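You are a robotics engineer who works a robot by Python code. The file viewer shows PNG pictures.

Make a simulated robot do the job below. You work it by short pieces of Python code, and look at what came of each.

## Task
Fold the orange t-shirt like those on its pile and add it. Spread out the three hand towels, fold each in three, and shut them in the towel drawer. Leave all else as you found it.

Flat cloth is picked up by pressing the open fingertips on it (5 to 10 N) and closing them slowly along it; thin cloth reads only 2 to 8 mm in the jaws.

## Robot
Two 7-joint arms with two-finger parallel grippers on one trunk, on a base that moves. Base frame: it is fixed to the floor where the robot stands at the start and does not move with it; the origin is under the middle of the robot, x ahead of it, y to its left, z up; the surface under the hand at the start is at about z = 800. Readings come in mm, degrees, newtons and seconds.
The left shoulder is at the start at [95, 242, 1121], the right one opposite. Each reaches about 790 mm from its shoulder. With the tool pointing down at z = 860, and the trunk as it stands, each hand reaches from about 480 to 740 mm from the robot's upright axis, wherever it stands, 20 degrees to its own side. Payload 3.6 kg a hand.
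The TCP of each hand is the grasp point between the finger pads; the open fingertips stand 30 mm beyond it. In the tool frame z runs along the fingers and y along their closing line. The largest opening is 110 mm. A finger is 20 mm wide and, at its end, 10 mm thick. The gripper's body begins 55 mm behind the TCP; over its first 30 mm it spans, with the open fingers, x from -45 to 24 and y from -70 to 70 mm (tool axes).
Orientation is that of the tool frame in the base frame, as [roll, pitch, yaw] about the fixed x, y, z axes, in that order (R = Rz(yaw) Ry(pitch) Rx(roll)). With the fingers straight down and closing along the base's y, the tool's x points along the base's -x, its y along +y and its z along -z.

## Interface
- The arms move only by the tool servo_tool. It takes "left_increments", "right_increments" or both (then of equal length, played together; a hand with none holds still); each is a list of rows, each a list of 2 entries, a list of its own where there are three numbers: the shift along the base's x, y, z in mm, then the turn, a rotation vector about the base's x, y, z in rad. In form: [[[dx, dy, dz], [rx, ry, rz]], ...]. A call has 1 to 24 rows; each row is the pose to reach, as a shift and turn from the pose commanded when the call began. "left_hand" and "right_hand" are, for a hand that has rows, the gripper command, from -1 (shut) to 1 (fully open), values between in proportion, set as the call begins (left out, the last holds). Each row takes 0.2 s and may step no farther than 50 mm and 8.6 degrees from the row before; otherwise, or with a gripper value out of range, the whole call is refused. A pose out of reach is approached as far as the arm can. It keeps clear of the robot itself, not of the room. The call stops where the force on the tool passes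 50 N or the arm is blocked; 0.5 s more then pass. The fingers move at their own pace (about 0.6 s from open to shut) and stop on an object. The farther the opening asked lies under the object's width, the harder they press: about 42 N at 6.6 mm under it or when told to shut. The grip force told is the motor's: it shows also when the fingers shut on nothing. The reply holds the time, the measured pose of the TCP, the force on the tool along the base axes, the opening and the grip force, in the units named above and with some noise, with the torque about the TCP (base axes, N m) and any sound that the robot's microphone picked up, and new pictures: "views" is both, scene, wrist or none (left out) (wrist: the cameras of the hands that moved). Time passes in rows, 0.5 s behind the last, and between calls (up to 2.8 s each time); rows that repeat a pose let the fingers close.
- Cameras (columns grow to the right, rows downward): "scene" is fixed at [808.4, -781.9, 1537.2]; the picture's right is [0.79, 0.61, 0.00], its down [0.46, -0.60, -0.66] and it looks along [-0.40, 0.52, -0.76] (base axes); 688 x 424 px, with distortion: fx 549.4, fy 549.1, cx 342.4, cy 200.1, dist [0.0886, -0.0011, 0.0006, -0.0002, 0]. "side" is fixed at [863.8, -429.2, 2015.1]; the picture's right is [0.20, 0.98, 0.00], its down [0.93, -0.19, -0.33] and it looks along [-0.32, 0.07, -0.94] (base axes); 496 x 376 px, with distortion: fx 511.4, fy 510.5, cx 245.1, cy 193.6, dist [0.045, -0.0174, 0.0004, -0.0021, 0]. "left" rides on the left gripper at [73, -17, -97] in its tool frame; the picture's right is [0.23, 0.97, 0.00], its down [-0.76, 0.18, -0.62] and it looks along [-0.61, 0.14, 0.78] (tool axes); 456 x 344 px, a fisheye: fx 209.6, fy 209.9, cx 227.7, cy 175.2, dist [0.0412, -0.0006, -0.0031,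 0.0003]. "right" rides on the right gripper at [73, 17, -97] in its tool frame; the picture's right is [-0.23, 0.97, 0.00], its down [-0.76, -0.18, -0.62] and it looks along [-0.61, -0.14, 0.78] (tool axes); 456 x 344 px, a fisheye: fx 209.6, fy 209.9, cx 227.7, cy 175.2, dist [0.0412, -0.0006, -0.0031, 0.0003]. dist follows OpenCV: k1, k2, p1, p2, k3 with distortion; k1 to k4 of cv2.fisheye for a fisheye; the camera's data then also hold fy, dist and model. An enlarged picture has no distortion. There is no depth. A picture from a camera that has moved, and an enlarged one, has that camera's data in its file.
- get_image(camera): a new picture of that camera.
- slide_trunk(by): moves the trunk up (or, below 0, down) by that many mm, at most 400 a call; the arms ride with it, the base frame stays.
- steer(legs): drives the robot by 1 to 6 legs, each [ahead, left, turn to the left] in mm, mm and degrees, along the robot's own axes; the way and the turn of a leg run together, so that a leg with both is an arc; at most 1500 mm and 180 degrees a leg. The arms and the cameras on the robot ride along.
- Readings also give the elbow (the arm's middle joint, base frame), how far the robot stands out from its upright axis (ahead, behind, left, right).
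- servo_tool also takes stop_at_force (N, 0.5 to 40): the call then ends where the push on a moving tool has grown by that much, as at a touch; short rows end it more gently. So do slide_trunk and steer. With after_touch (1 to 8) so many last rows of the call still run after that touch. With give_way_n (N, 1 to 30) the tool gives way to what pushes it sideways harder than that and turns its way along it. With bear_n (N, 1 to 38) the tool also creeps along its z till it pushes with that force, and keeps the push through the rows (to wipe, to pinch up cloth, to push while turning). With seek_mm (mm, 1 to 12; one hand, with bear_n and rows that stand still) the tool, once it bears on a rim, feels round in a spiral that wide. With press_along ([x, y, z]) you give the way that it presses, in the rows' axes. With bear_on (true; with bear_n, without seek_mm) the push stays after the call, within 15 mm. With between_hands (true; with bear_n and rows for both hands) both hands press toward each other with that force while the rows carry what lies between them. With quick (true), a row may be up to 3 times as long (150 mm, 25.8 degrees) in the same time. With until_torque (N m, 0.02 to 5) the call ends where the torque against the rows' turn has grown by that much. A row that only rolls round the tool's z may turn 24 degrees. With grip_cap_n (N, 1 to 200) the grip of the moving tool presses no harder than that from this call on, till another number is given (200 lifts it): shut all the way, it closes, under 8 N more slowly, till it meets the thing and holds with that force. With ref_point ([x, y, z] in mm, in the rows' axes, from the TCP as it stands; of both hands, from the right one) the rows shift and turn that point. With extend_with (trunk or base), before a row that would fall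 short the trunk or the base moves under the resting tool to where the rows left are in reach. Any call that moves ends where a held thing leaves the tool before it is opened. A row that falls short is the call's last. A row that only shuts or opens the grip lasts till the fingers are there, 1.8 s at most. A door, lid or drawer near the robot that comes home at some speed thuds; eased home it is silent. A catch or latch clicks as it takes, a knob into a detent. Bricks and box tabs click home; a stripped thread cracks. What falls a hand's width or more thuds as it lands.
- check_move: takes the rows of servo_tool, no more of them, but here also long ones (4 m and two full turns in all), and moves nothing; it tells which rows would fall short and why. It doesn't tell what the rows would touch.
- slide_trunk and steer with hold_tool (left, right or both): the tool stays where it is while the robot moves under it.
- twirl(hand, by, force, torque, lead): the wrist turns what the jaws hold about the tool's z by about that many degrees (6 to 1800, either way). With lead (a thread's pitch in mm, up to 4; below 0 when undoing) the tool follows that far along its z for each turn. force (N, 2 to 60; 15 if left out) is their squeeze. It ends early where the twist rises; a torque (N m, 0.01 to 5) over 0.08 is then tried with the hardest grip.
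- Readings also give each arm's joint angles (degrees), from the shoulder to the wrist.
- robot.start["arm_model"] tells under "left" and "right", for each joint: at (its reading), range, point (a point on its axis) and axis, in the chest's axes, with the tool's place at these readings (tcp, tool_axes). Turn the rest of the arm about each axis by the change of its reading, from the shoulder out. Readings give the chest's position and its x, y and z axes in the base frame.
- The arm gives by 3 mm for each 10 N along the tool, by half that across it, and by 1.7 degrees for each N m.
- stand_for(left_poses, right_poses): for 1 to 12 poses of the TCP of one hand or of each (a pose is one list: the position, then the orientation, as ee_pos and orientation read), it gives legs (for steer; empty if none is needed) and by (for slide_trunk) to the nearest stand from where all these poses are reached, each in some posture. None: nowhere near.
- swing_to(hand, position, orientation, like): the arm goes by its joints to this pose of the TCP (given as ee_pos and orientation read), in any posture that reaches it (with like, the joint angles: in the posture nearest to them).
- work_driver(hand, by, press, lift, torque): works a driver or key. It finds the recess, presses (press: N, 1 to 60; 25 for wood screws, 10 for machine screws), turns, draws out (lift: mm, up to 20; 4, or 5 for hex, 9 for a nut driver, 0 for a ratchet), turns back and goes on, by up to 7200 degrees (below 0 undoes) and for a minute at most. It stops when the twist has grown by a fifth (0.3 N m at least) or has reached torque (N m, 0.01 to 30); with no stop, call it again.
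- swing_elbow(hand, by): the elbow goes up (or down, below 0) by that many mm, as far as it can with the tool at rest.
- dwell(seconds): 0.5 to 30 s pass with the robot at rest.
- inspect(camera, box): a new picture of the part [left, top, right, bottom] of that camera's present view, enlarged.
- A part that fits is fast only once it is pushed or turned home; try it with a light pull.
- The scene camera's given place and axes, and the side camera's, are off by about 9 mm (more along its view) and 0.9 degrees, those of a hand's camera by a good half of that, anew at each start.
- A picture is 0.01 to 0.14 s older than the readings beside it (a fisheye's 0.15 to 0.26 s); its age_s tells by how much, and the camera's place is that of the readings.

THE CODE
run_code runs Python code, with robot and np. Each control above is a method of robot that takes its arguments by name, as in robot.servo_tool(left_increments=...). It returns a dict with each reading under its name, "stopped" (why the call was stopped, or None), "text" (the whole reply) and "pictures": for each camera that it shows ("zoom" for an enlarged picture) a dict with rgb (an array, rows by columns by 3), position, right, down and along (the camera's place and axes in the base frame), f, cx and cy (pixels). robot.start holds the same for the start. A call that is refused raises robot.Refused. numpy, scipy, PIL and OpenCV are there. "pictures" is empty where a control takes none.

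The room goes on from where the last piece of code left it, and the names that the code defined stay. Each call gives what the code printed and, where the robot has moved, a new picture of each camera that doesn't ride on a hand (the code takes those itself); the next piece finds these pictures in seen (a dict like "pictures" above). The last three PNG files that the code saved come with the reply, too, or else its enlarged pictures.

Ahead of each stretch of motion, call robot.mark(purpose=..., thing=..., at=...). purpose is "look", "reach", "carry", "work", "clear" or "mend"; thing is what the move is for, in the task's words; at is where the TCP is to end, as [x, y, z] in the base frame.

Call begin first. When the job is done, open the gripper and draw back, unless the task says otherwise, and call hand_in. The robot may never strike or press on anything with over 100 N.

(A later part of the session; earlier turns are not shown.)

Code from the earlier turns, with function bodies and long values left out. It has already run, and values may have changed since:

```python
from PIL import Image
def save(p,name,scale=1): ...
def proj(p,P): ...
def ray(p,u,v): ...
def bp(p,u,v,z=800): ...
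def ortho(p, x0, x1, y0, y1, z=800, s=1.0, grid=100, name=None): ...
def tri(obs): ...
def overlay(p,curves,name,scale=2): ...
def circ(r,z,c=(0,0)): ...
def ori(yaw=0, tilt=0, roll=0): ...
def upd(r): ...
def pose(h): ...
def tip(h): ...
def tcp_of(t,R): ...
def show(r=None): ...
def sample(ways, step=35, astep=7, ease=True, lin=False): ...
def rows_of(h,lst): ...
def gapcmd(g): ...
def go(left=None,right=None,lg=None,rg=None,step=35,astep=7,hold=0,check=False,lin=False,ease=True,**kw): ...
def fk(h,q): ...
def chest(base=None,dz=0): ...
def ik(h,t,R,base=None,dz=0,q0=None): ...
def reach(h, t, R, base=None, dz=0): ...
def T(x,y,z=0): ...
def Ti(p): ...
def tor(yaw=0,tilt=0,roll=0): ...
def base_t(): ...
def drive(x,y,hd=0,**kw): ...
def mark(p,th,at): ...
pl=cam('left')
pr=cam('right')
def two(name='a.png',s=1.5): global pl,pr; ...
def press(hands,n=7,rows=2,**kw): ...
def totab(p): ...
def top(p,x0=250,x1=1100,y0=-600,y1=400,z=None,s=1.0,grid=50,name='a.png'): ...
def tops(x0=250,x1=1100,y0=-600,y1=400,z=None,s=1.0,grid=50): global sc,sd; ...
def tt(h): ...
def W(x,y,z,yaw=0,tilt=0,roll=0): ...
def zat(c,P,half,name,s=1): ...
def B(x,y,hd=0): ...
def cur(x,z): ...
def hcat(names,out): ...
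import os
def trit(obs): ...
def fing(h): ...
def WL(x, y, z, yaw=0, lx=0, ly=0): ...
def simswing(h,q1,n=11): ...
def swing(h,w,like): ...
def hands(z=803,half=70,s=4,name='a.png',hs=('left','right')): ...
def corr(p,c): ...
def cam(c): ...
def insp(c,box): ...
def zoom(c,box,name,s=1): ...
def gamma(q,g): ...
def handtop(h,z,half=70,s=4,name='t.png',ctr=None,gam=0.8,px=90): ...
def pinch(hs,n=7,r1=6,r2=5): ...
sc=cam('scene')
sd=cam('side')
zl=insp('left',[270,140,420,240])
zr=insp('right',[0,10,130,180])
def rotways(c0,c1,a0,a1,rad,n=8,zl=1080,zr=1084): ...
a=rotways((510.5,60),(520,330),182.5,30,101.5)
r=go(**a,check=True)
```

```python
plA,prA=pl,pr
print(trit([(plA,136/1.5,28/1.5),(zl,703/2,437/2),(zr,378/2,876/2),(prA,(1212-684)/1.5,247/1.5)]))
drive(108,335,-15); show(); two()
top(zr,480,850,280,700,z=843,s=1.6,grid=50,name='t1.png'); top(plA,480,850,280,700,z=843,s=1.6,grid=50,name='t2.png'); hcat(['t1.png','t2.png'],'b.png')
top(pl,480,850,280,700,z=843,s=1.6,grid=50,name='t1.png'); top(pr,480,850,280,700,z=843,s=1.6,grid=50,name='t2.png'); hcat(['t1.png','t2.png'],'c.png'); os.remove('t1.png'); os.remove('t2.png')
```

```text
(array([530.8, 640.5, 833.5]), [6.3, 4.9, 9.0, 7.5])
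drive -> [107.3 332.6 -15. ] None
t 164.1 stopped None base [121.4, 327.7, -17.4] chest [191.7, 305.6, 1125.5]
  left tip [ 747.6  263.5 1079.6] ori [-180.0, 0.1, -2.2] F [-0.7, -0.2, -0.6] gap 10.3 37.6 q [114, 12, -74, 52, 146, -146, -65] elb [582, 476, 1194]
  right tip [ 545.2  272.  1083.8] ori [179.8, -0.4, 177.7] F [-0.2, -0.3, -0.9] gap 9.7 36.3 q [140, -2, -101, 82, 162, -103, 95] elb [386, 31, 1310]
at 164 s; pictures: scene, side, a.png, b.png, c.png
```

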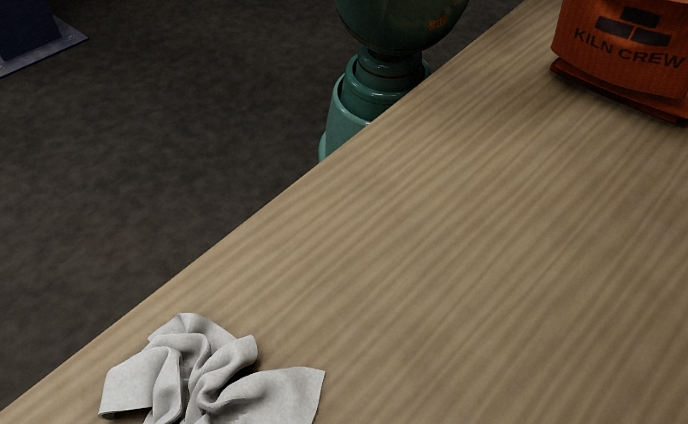

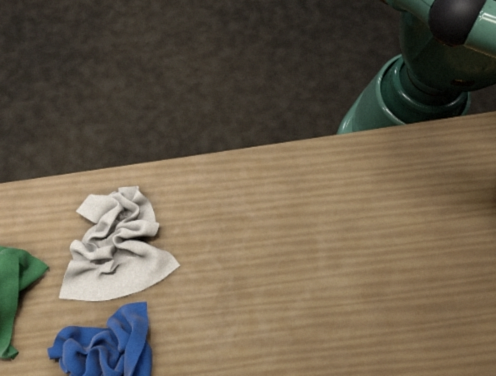

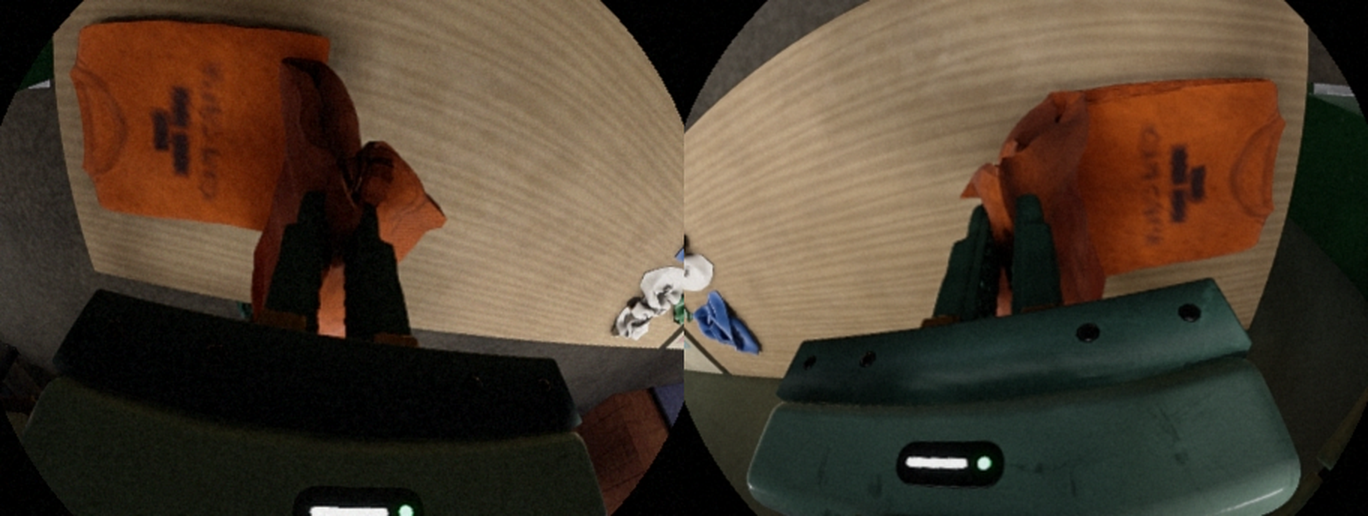

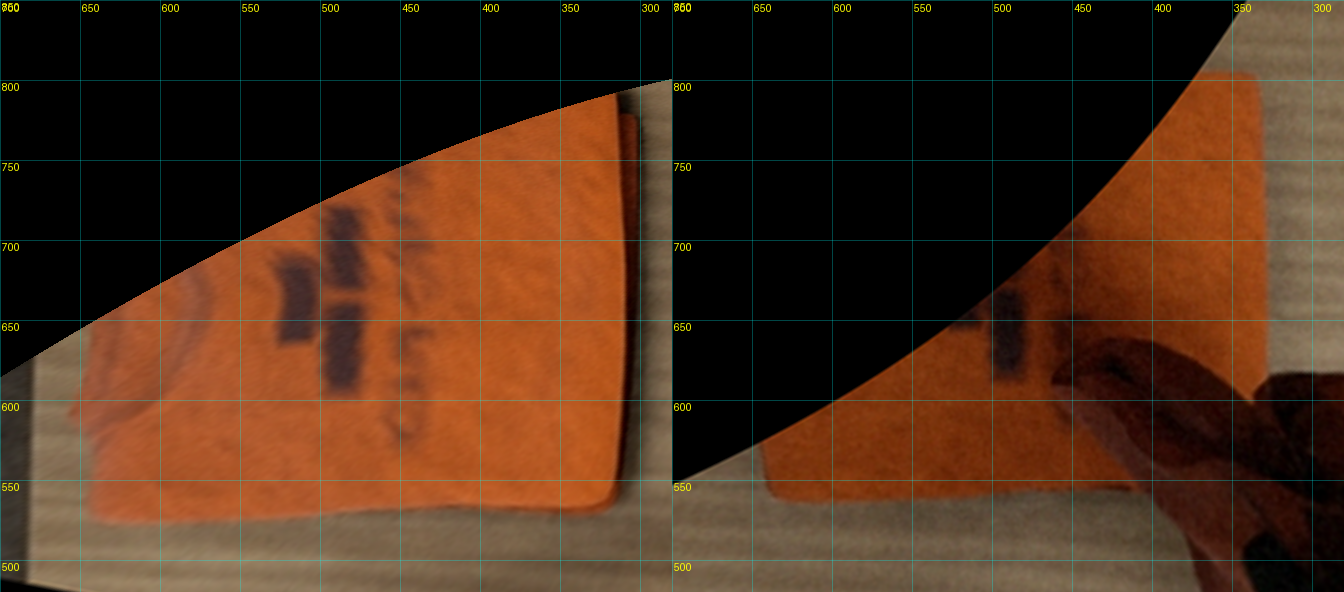

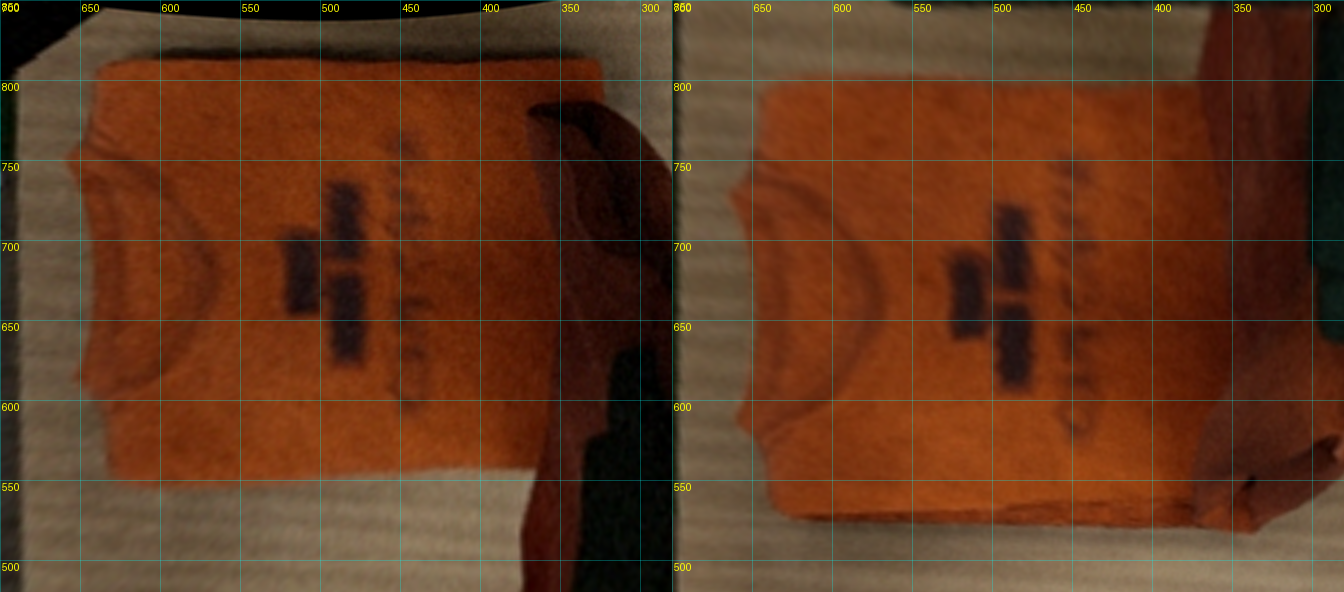

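```python
mark('carry','orange t-shirt',T(776,310,1100))
a=dict(left=[WL(776,300,1072,-180,0,-28)],right=[WL(574,300,1076,0,0,-28)])
r=go(**a,check=True)
if 'every row' in r['text']:
    go(**a,step=15,astep=4); show(); two(); zoom('scene',[520,0,688,135],'b.png',1.5)
```

```text
6 rows: right hand would fall short: row 4, 5, 6 (row 4: joint 5 at its end (1 is at the shoulder); short by 3.0 mm and 3.0 degrees; no clear posture reaches the last pose from here; it does with the base 100.0 mm ahead and 0.0 to the left; it does with the tool turned by [15.0, -1.0, 0.0] degrees about the base axes; with extend_with the robot looks for a place from which the rows are in reach)
at 164 s; pictures: scene, side
```

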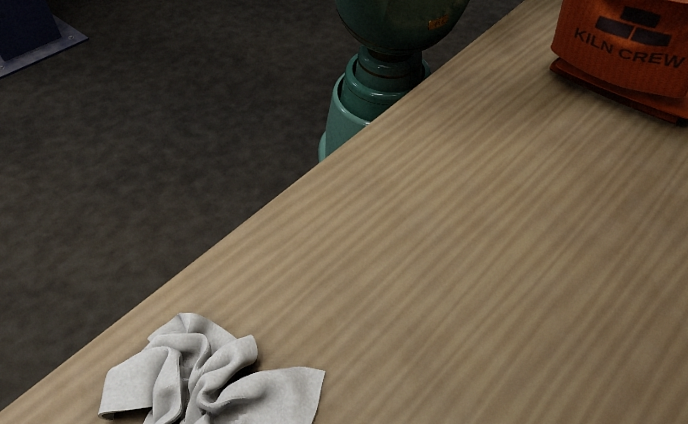

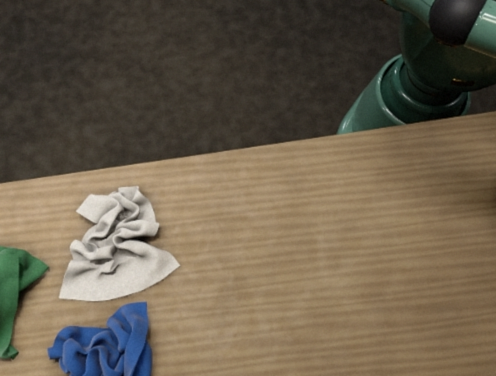

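```python
def pair(lst): return dict(left=[WL(776,y,z,-180,0,l) for y,z,l in lst],right=[WL(574,y,z+4,0,0,l) for y,z,l in lst])
for lst in ([(262,1072,-12),(258,1042,-18),(330,1030,-18)],[(262,1072,-10),(258,1042,-15),(330,1030,-15),(375,1000,-15)]):
    r=go(**pair(lst),check=True)
```

```text
6 rows: every row is in reach
8 rows: right hand would fall short: row 7, 8 (row 7: joint 2 at its end (1 is at the shoulder); short by 22.0 mm and 0.0 degrees; no clear posture reaches the last pose from here; it does with the base 71.0 mm ahead and 71.0 to the left; it does with the tool turned by [10.0, -11.0, 3.0] degrees about the base axes; with extend_with the robot looks for a place from which the rows are in reach)
at 165 s; pictures: scene, side
```

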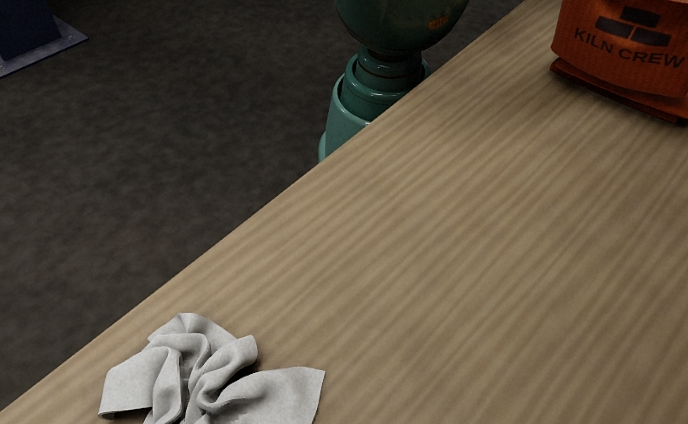

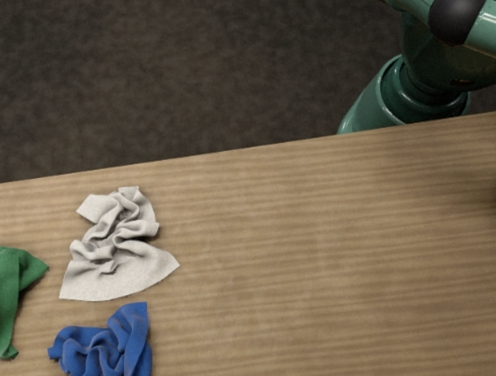

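```python
mark('carry','orange t-shirt',T(776,268,1075))
go(**pair([(262,1074,-12),(258,1046,-18)]),step=15,astep=4); show(); two(); zs=zoom('scene',[520,0,688,135],'b.png',1.5)
```

```text
t 166.7 stopped None base [121.1, 327.4, -17.3] chest [192.2, 305.6, 1125.7]
  left tip [ 786.3  225.2 1045.5] ori [162.3, -0.2, -2.5] F [-0.6, -0.1, -0.8] gap 10.3 37.4 q [104, 11, -59, 46, 125, -125, -87] elb [588, 473, 1150]
  right tip [ 585.1  233.8 1050.1] ori [-162.1, -0.1, 177.5] F [-0.4, -1.1, -0.3] gap 9.4 35.8 q [135, -10, -106, 70, 160, -122, 101] elb [410, 74, 1279]
at 167 s; pictures: scene, side, a.png, b.png
```

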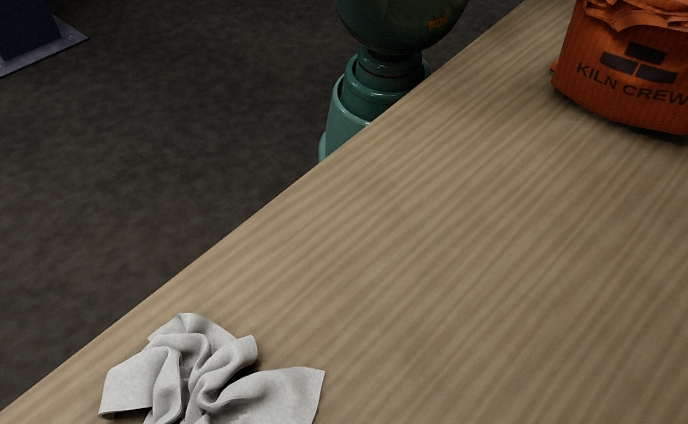

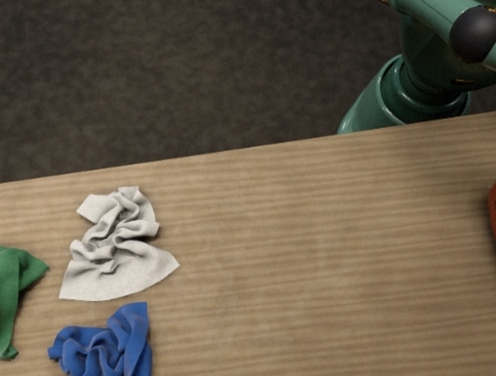

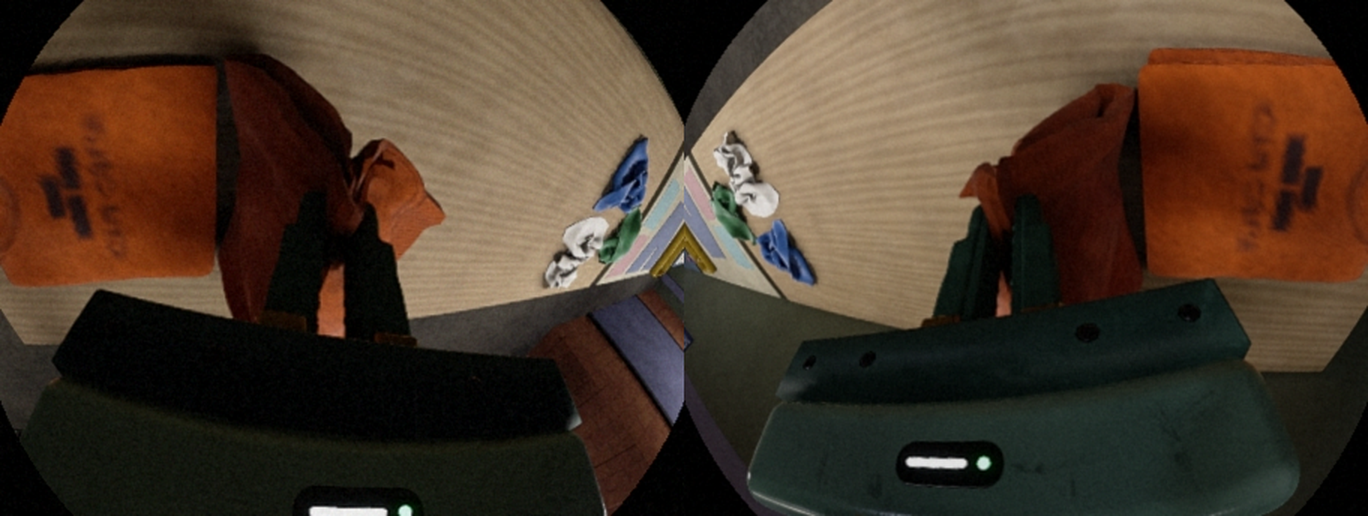

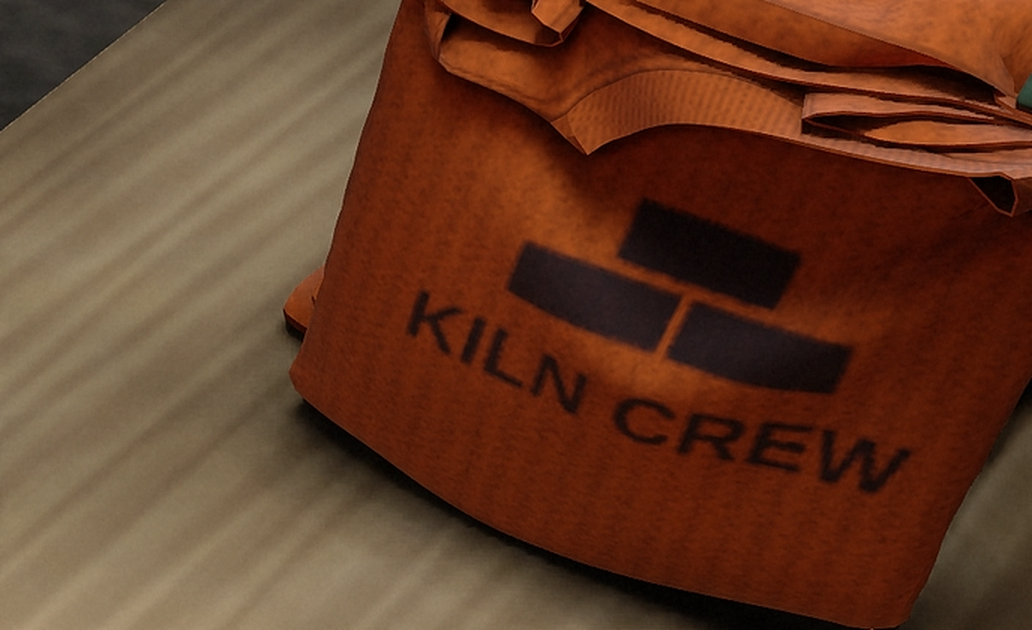

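```python
def pair(lst,xl=767,xr=565): return dict(left=[WL(xl,y,z,-180,0,l) for y,z,l in lst],right=[WL(xr,y,z+4,0,0,l) for y,z,l in lst])
mark('carry','orange t-shirt',T(767,430,1030))
drive(112,440,-15); print(tt('left'),tt('right'))
a=pair([(400,1025,-18),(430,1000,-18)]); r=go(**a,check=True)
if 'every row' in r['text']:
    go(**a,step=20); show(); two(); zs=zoom('scene',[520,0,688,135],'b.png',1.5)
```

```text
drive -> [113.5 445.7 -15. ] None
[ 782.32676939  366.46682912 1045.38452805] [ 580.77767991  366.60359537 1049.23616172]
4 rows: every row is in reach
t 170.4 stopped None base [132.3, 440.3, -17.5] chest [202.4, 416.7, 1127.2]
  left tip [ 784.2  399.1 1000.2] ori [161.9, -0.1, -2.5] F [-0.9, -0.4, -0.1] gap 10.3 37.6 q [95, 26, -58, 68, 126, -123, -83] elb [604, 665, 1102]
  right tip [ 583.   407.5 1003.8] ori [-162.0, 0.0, 177.7] F [-0.6, -1.2, -0.7] gap 9.4 35.4 q [126, -20, -101, 66, 155, -124, 109] elb [437, 227, 1235]
at 171 s; pictures: scene, side, a.png, b.png
```

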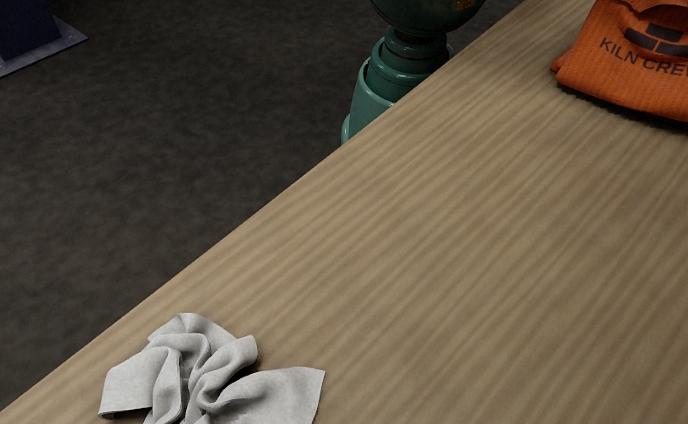

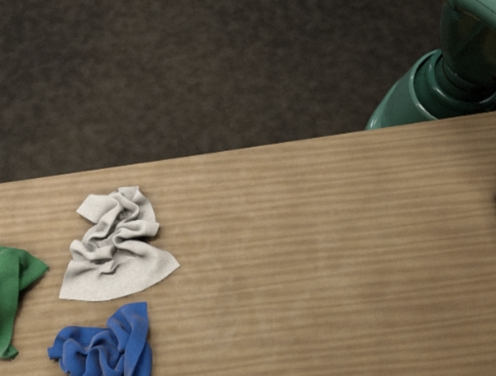

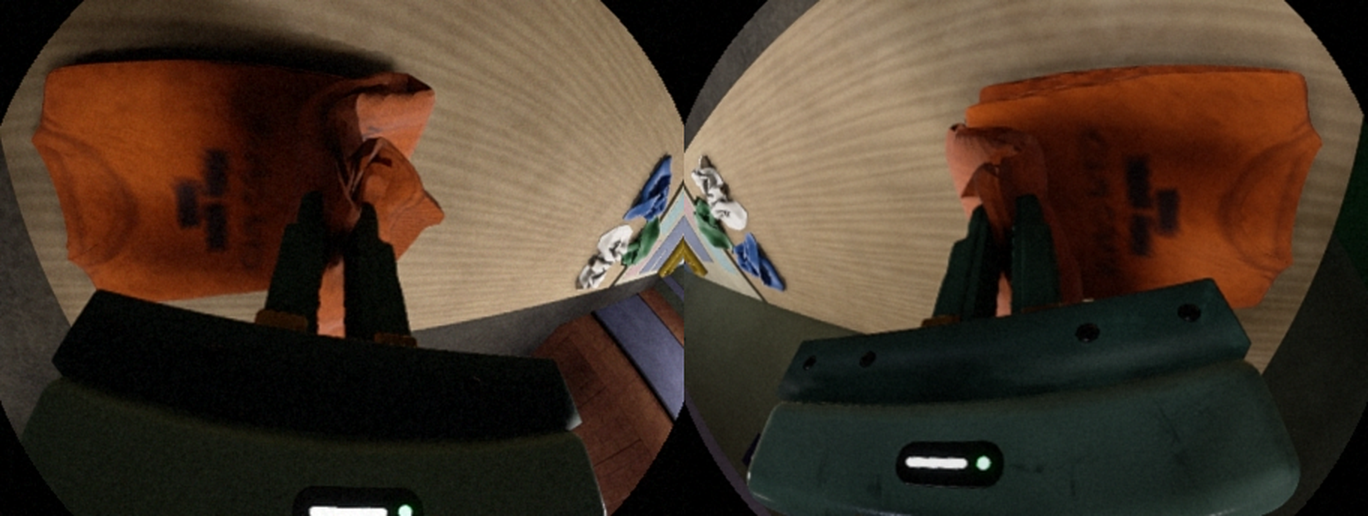

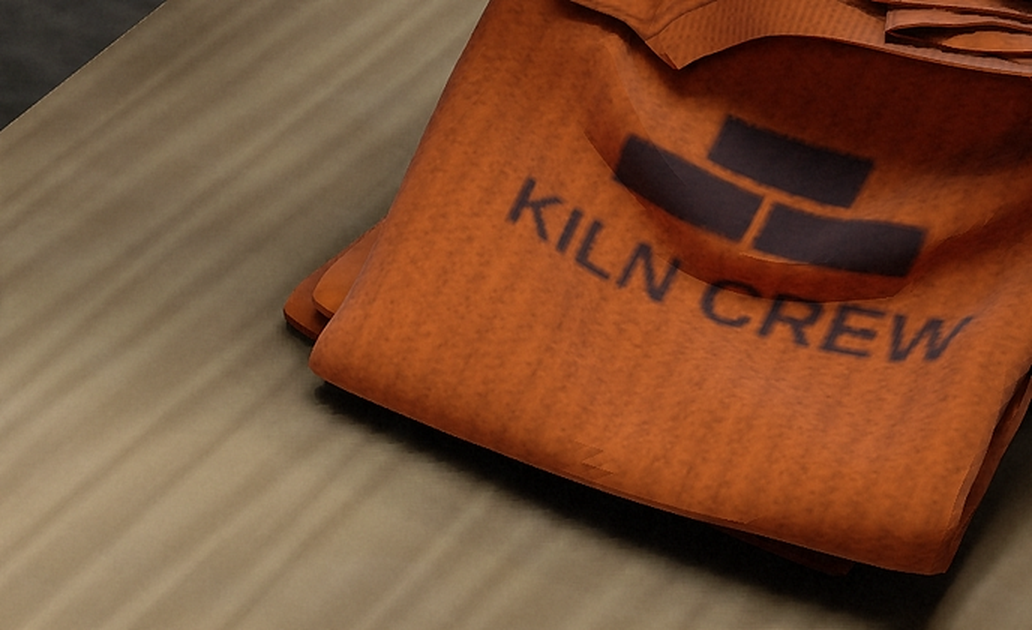

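```python
drive(115,560,-15,hold_tool='both')
mark('carry','orange t-shirt',T(760,540,935))
a=dict(left=[WL(748,470,992,-180,0,-18),WL(754,510,950,-180,0,-18),WL(760,535,908,-180,0,-18)],right=[WL(546,470,996,0,0,-18),WL(552,510,954,0,0,-18),WL(558,535,912,0,0,-18)])
r=go(**a,check=True)
if 'every row' in r['text']:
    go(**a,step=18)
show(); two(); zs=zoom('scene',[520,0,688,135],'b.png',1.5)
top(pl,480,880,260,700,z=840,s=1.5,grid=50,name='t1.png'); top(pr,480,880,260,700,z=840,s=1.5,grid=50,name='t2.png'); hcat(['t1.png','t2.png'],'c.png'); os.remove('t1.png'); os.remove('t2.png')
```

```text
drive -> [109.  558.5 -14.8] None
6 rows: every row is in reach
t 176.2 stopped None base [132.7, 553.1, -17.2] chest [209.7, 530.4, 1124.2]
  left tip [782.2 502.6 907.9] ori [161.8, 0.0, -2.5] F [-0.8, -1.0, -0.4] gap 10.3 37.6 q [83, 26, -56, 72, 114, -114, -88] elb [602, 783, 1042]
  right tip [580.7 510.8 912.1] ori [-162.0, -0.1, 177.2] F [-0.7, -1.8, 0.2] gap 9.4 36.0 q [116, -17, -105, 74, 141, -114, 111] elb [461, 324, 1182]
at 176 s; pictures: scene, side, a.png, b.png, c.png
```

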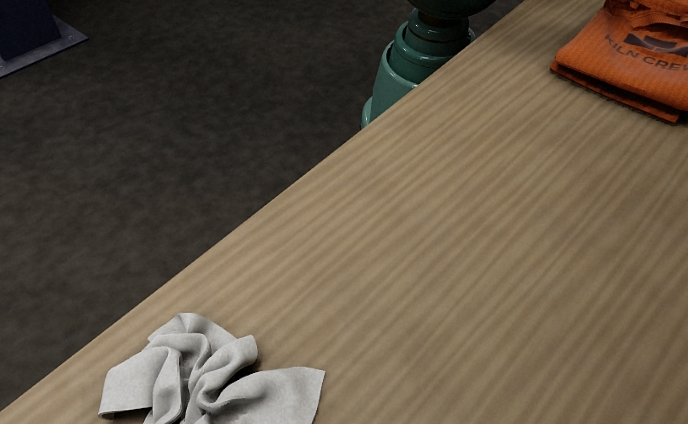

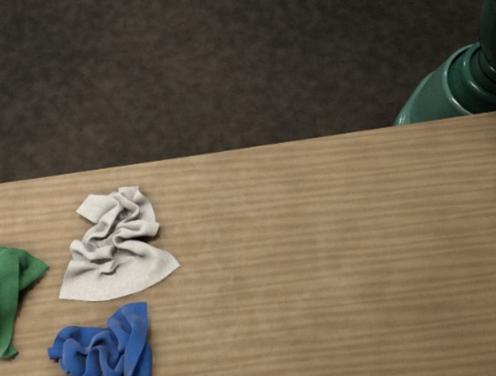

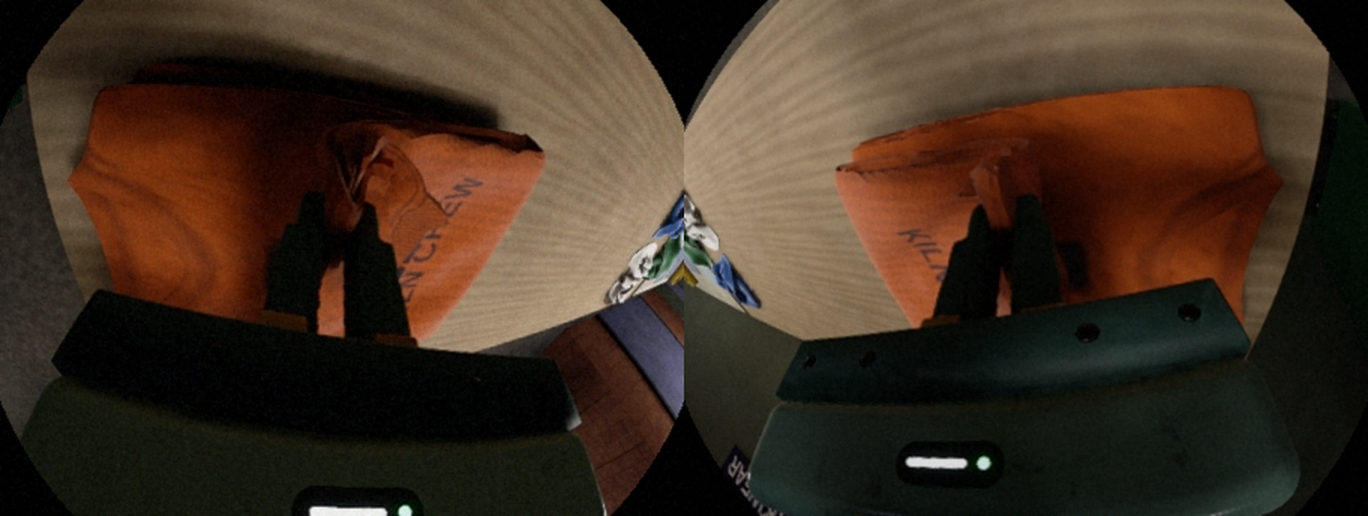

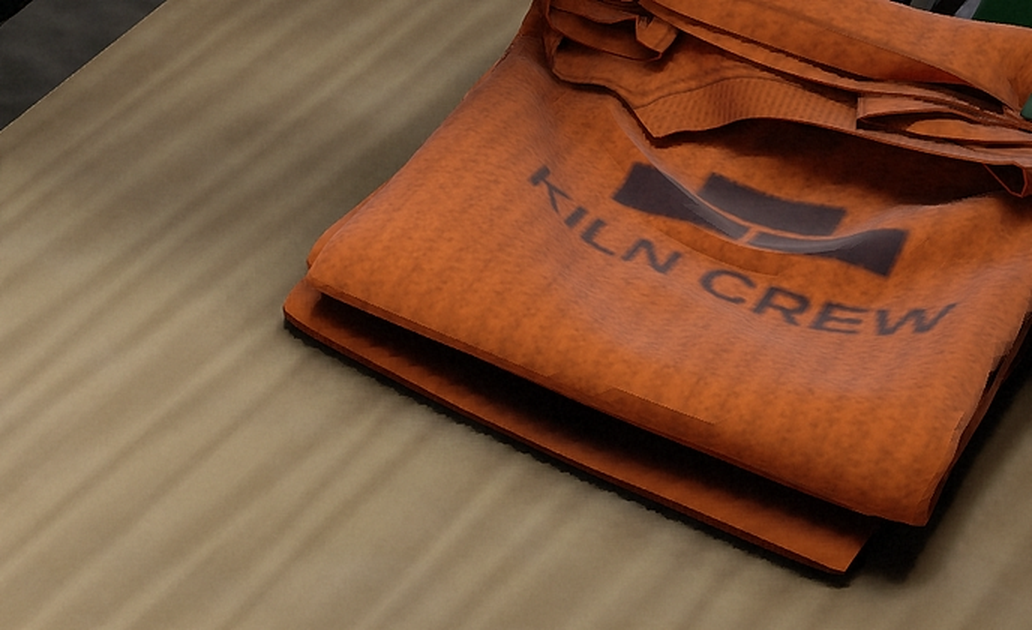

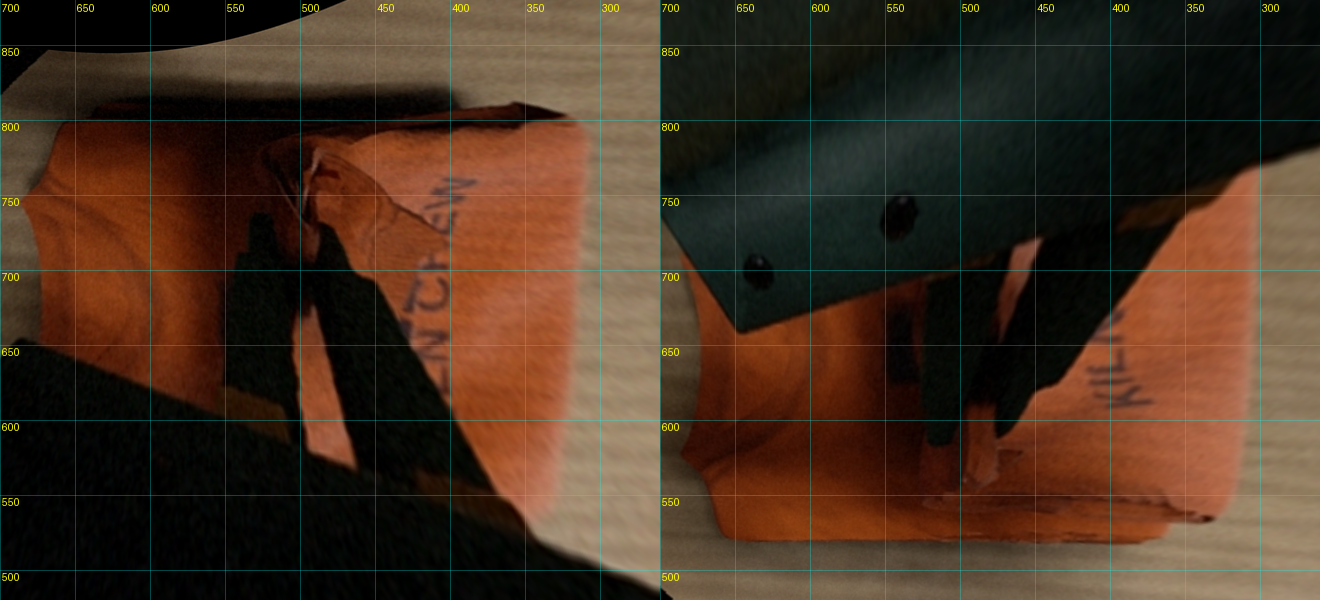

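```python
mark('carry','orange t-shirt',T(760,545,890))
a=dict(left=[WL(760,541,885,-180,0,-20),WL(760,544,862,-180,0,-22)],right=[WL(558,541,889,0,0,-20),WL(558,544,866,0,0,-22)])
r=go(**a,check=True)
if 'every row' in r['text']:
    go(**a,step=14)
show(); two(); zs=zoom('scene',[520,0,688,135],'b.png',1.5)
```

```text
2 rows: every row is in reach
t 177.9 stopped None base [132.7, 553.2, -17.2] chest [209.0, 531.0, 1124.7]
  left tip [782.4 511.5 863.6] ori [158.1, 0.0, -2.4] F [-1.2, 0.6, 1.5] gap 10.3 37.4 q [76, 28, -53, 74, 108, -106, -96] elb [589, 798, 1010]
  right tip [580.3 520.9 867.7] ori [-158.0, 0.1, 177.8] F [-0.5, -0.3, 4.4] gap 9.7 37.0 q [108, -22, -106, 68, 136, -118, 113] elb [463, 349, 1141]
at 178 s; pictures: scene, side, a.png, b.png
```

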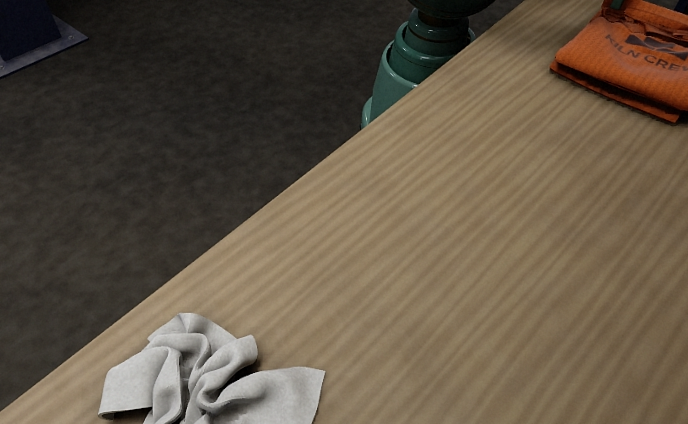

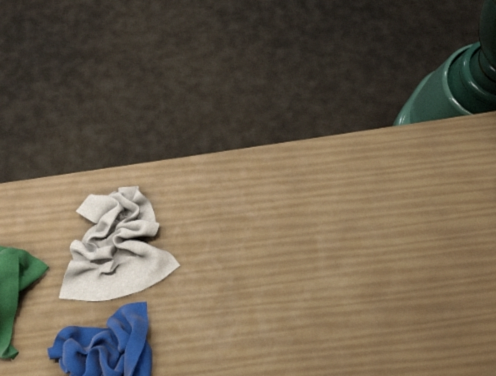

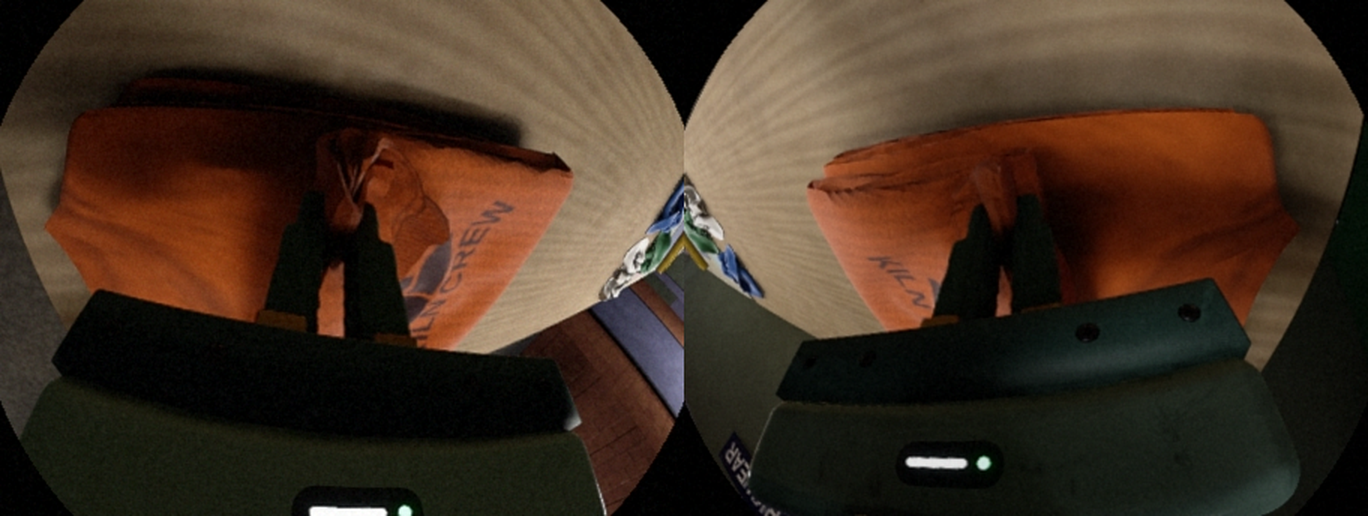

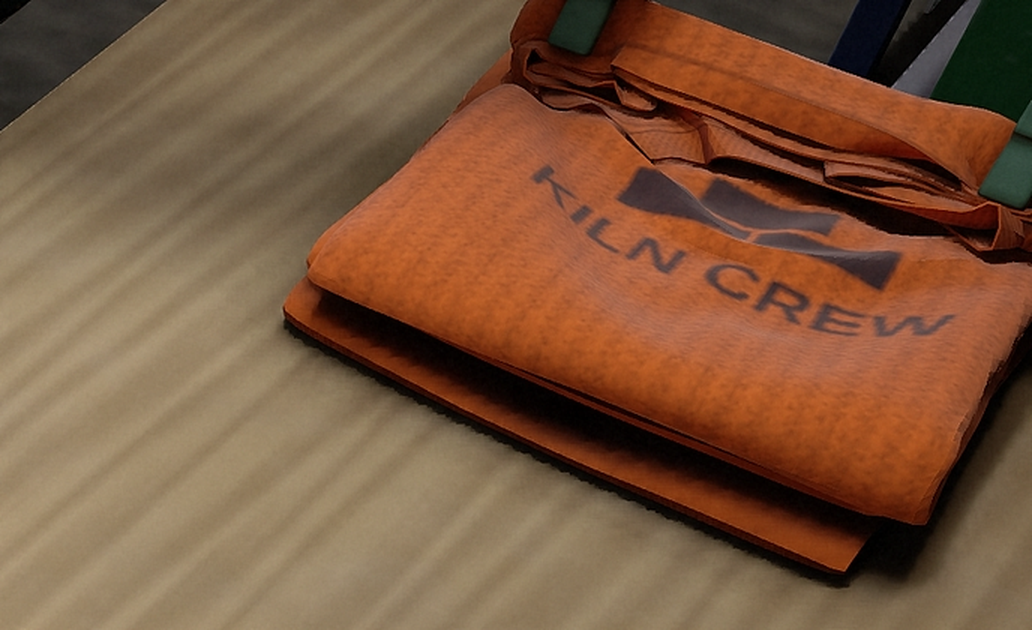

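```python
mark('clear','orange t-shirt',T(760,545,955))
go(left=[WL(760,545,868,-180,0,-22),WL(760,550,925,-180,0,-8)],right=[WL(558,545,873,0,0,-22),WL(558,550,929,0,0,-8)],step=10,lg=44,rg=44)
show(); two(); zs=zoom('scene',[520,0,688,110],'b.png',1.5)
zl=gamma(insp('left',[90,50,330,250]),0.6); zr=gamma(insp('right',[120,50,360,250]),0.6); save(zl,'t1.png',1.5); save(zr,'t2.png',1.5); hcat(['t1.png','t2.png'],'c.png'); os.remove('t1.png'); os.remove('t2.png')
```

```text
t 180.6 stopped None base [132.7, 553.2, -17.2] chest [209.4, 530.8, 1124.5]
  left tip [782.5 516.9 923.2] ori [171.9, 0.0, -2.3] F [-0.6, 0.1, 0.0] gap 44.4 0.2 q [90, 24, -62, 69, 118, -124, -81] elb [608, 767, 1070]
  right tip [580.6 524.8 927.5] ori [-171.9, -0.3, 177.5] F [-1.1, 0.0, -0.3] gap 43.7 0.1 q [112, -12, -96, 79, 136, -112, 111] elb [465, 293, 1170]
at 181 s; pictures: scene, side, a.png, b.png, c.png
```

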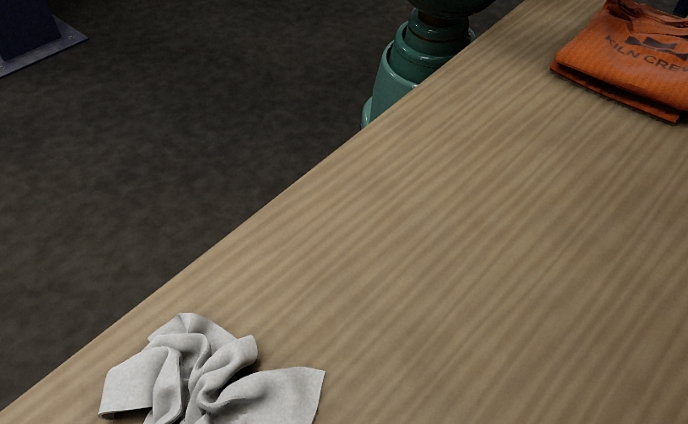

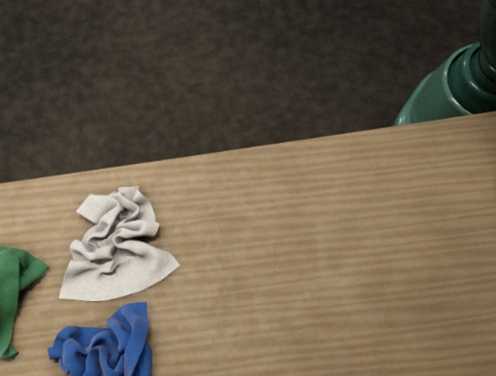

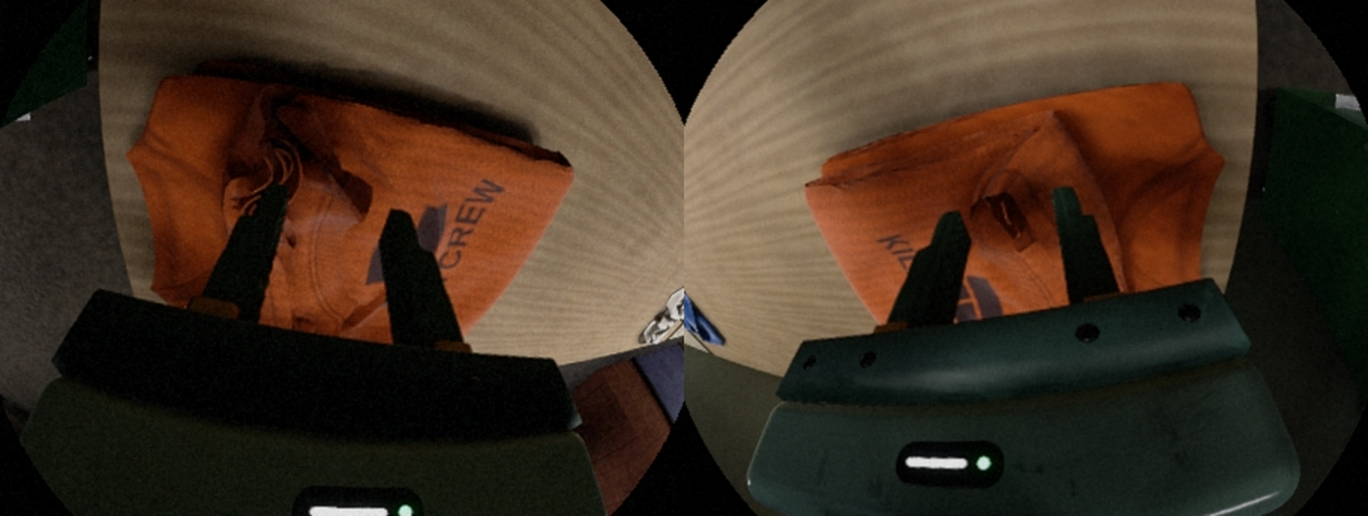

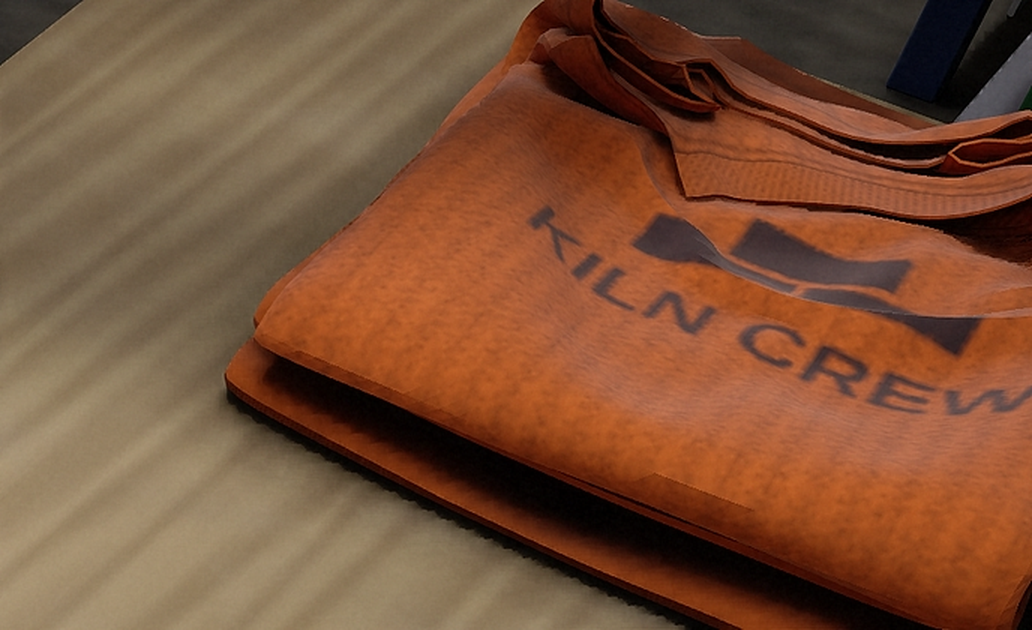

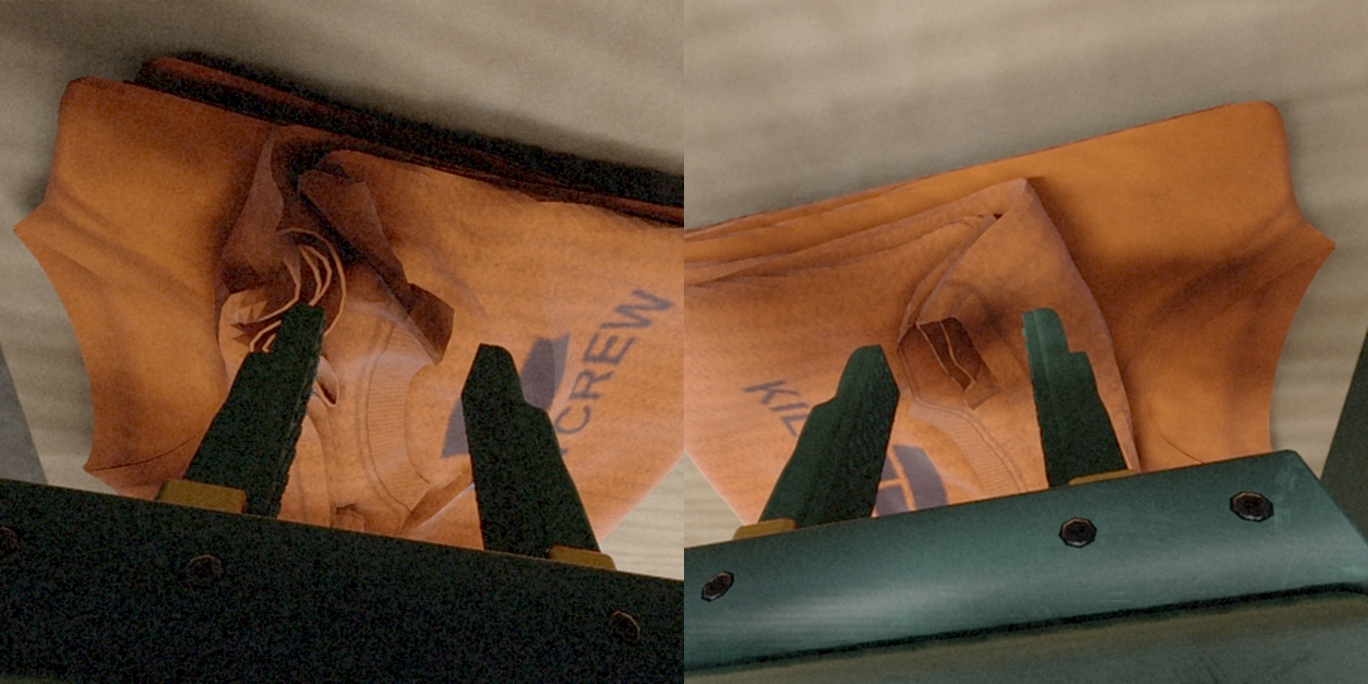

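```python
zl=gamma(insp('left',[130,50,300,240]),0.55); zr=gamma(insp('right',[160,60,330,230]),0.55)
def gridpic(p,name,s=2,stepx=100):
    im=Image.fromarray(np.asarray(p['rgb']).astype(np.uint8)); im=im.resize((int(im.width*s),int(im.height*s)),Image.LANCZOS); im.save(name)
gridpic(zl,'a.png'); gridpic(zr,'b.png')
zs=gamma(insp('scene',[585,0,688,70]),0.7); gridpic(zs,'c.png',1.6)
```

```text
at 181 s; pictures: a.png, b.png, c.png
```

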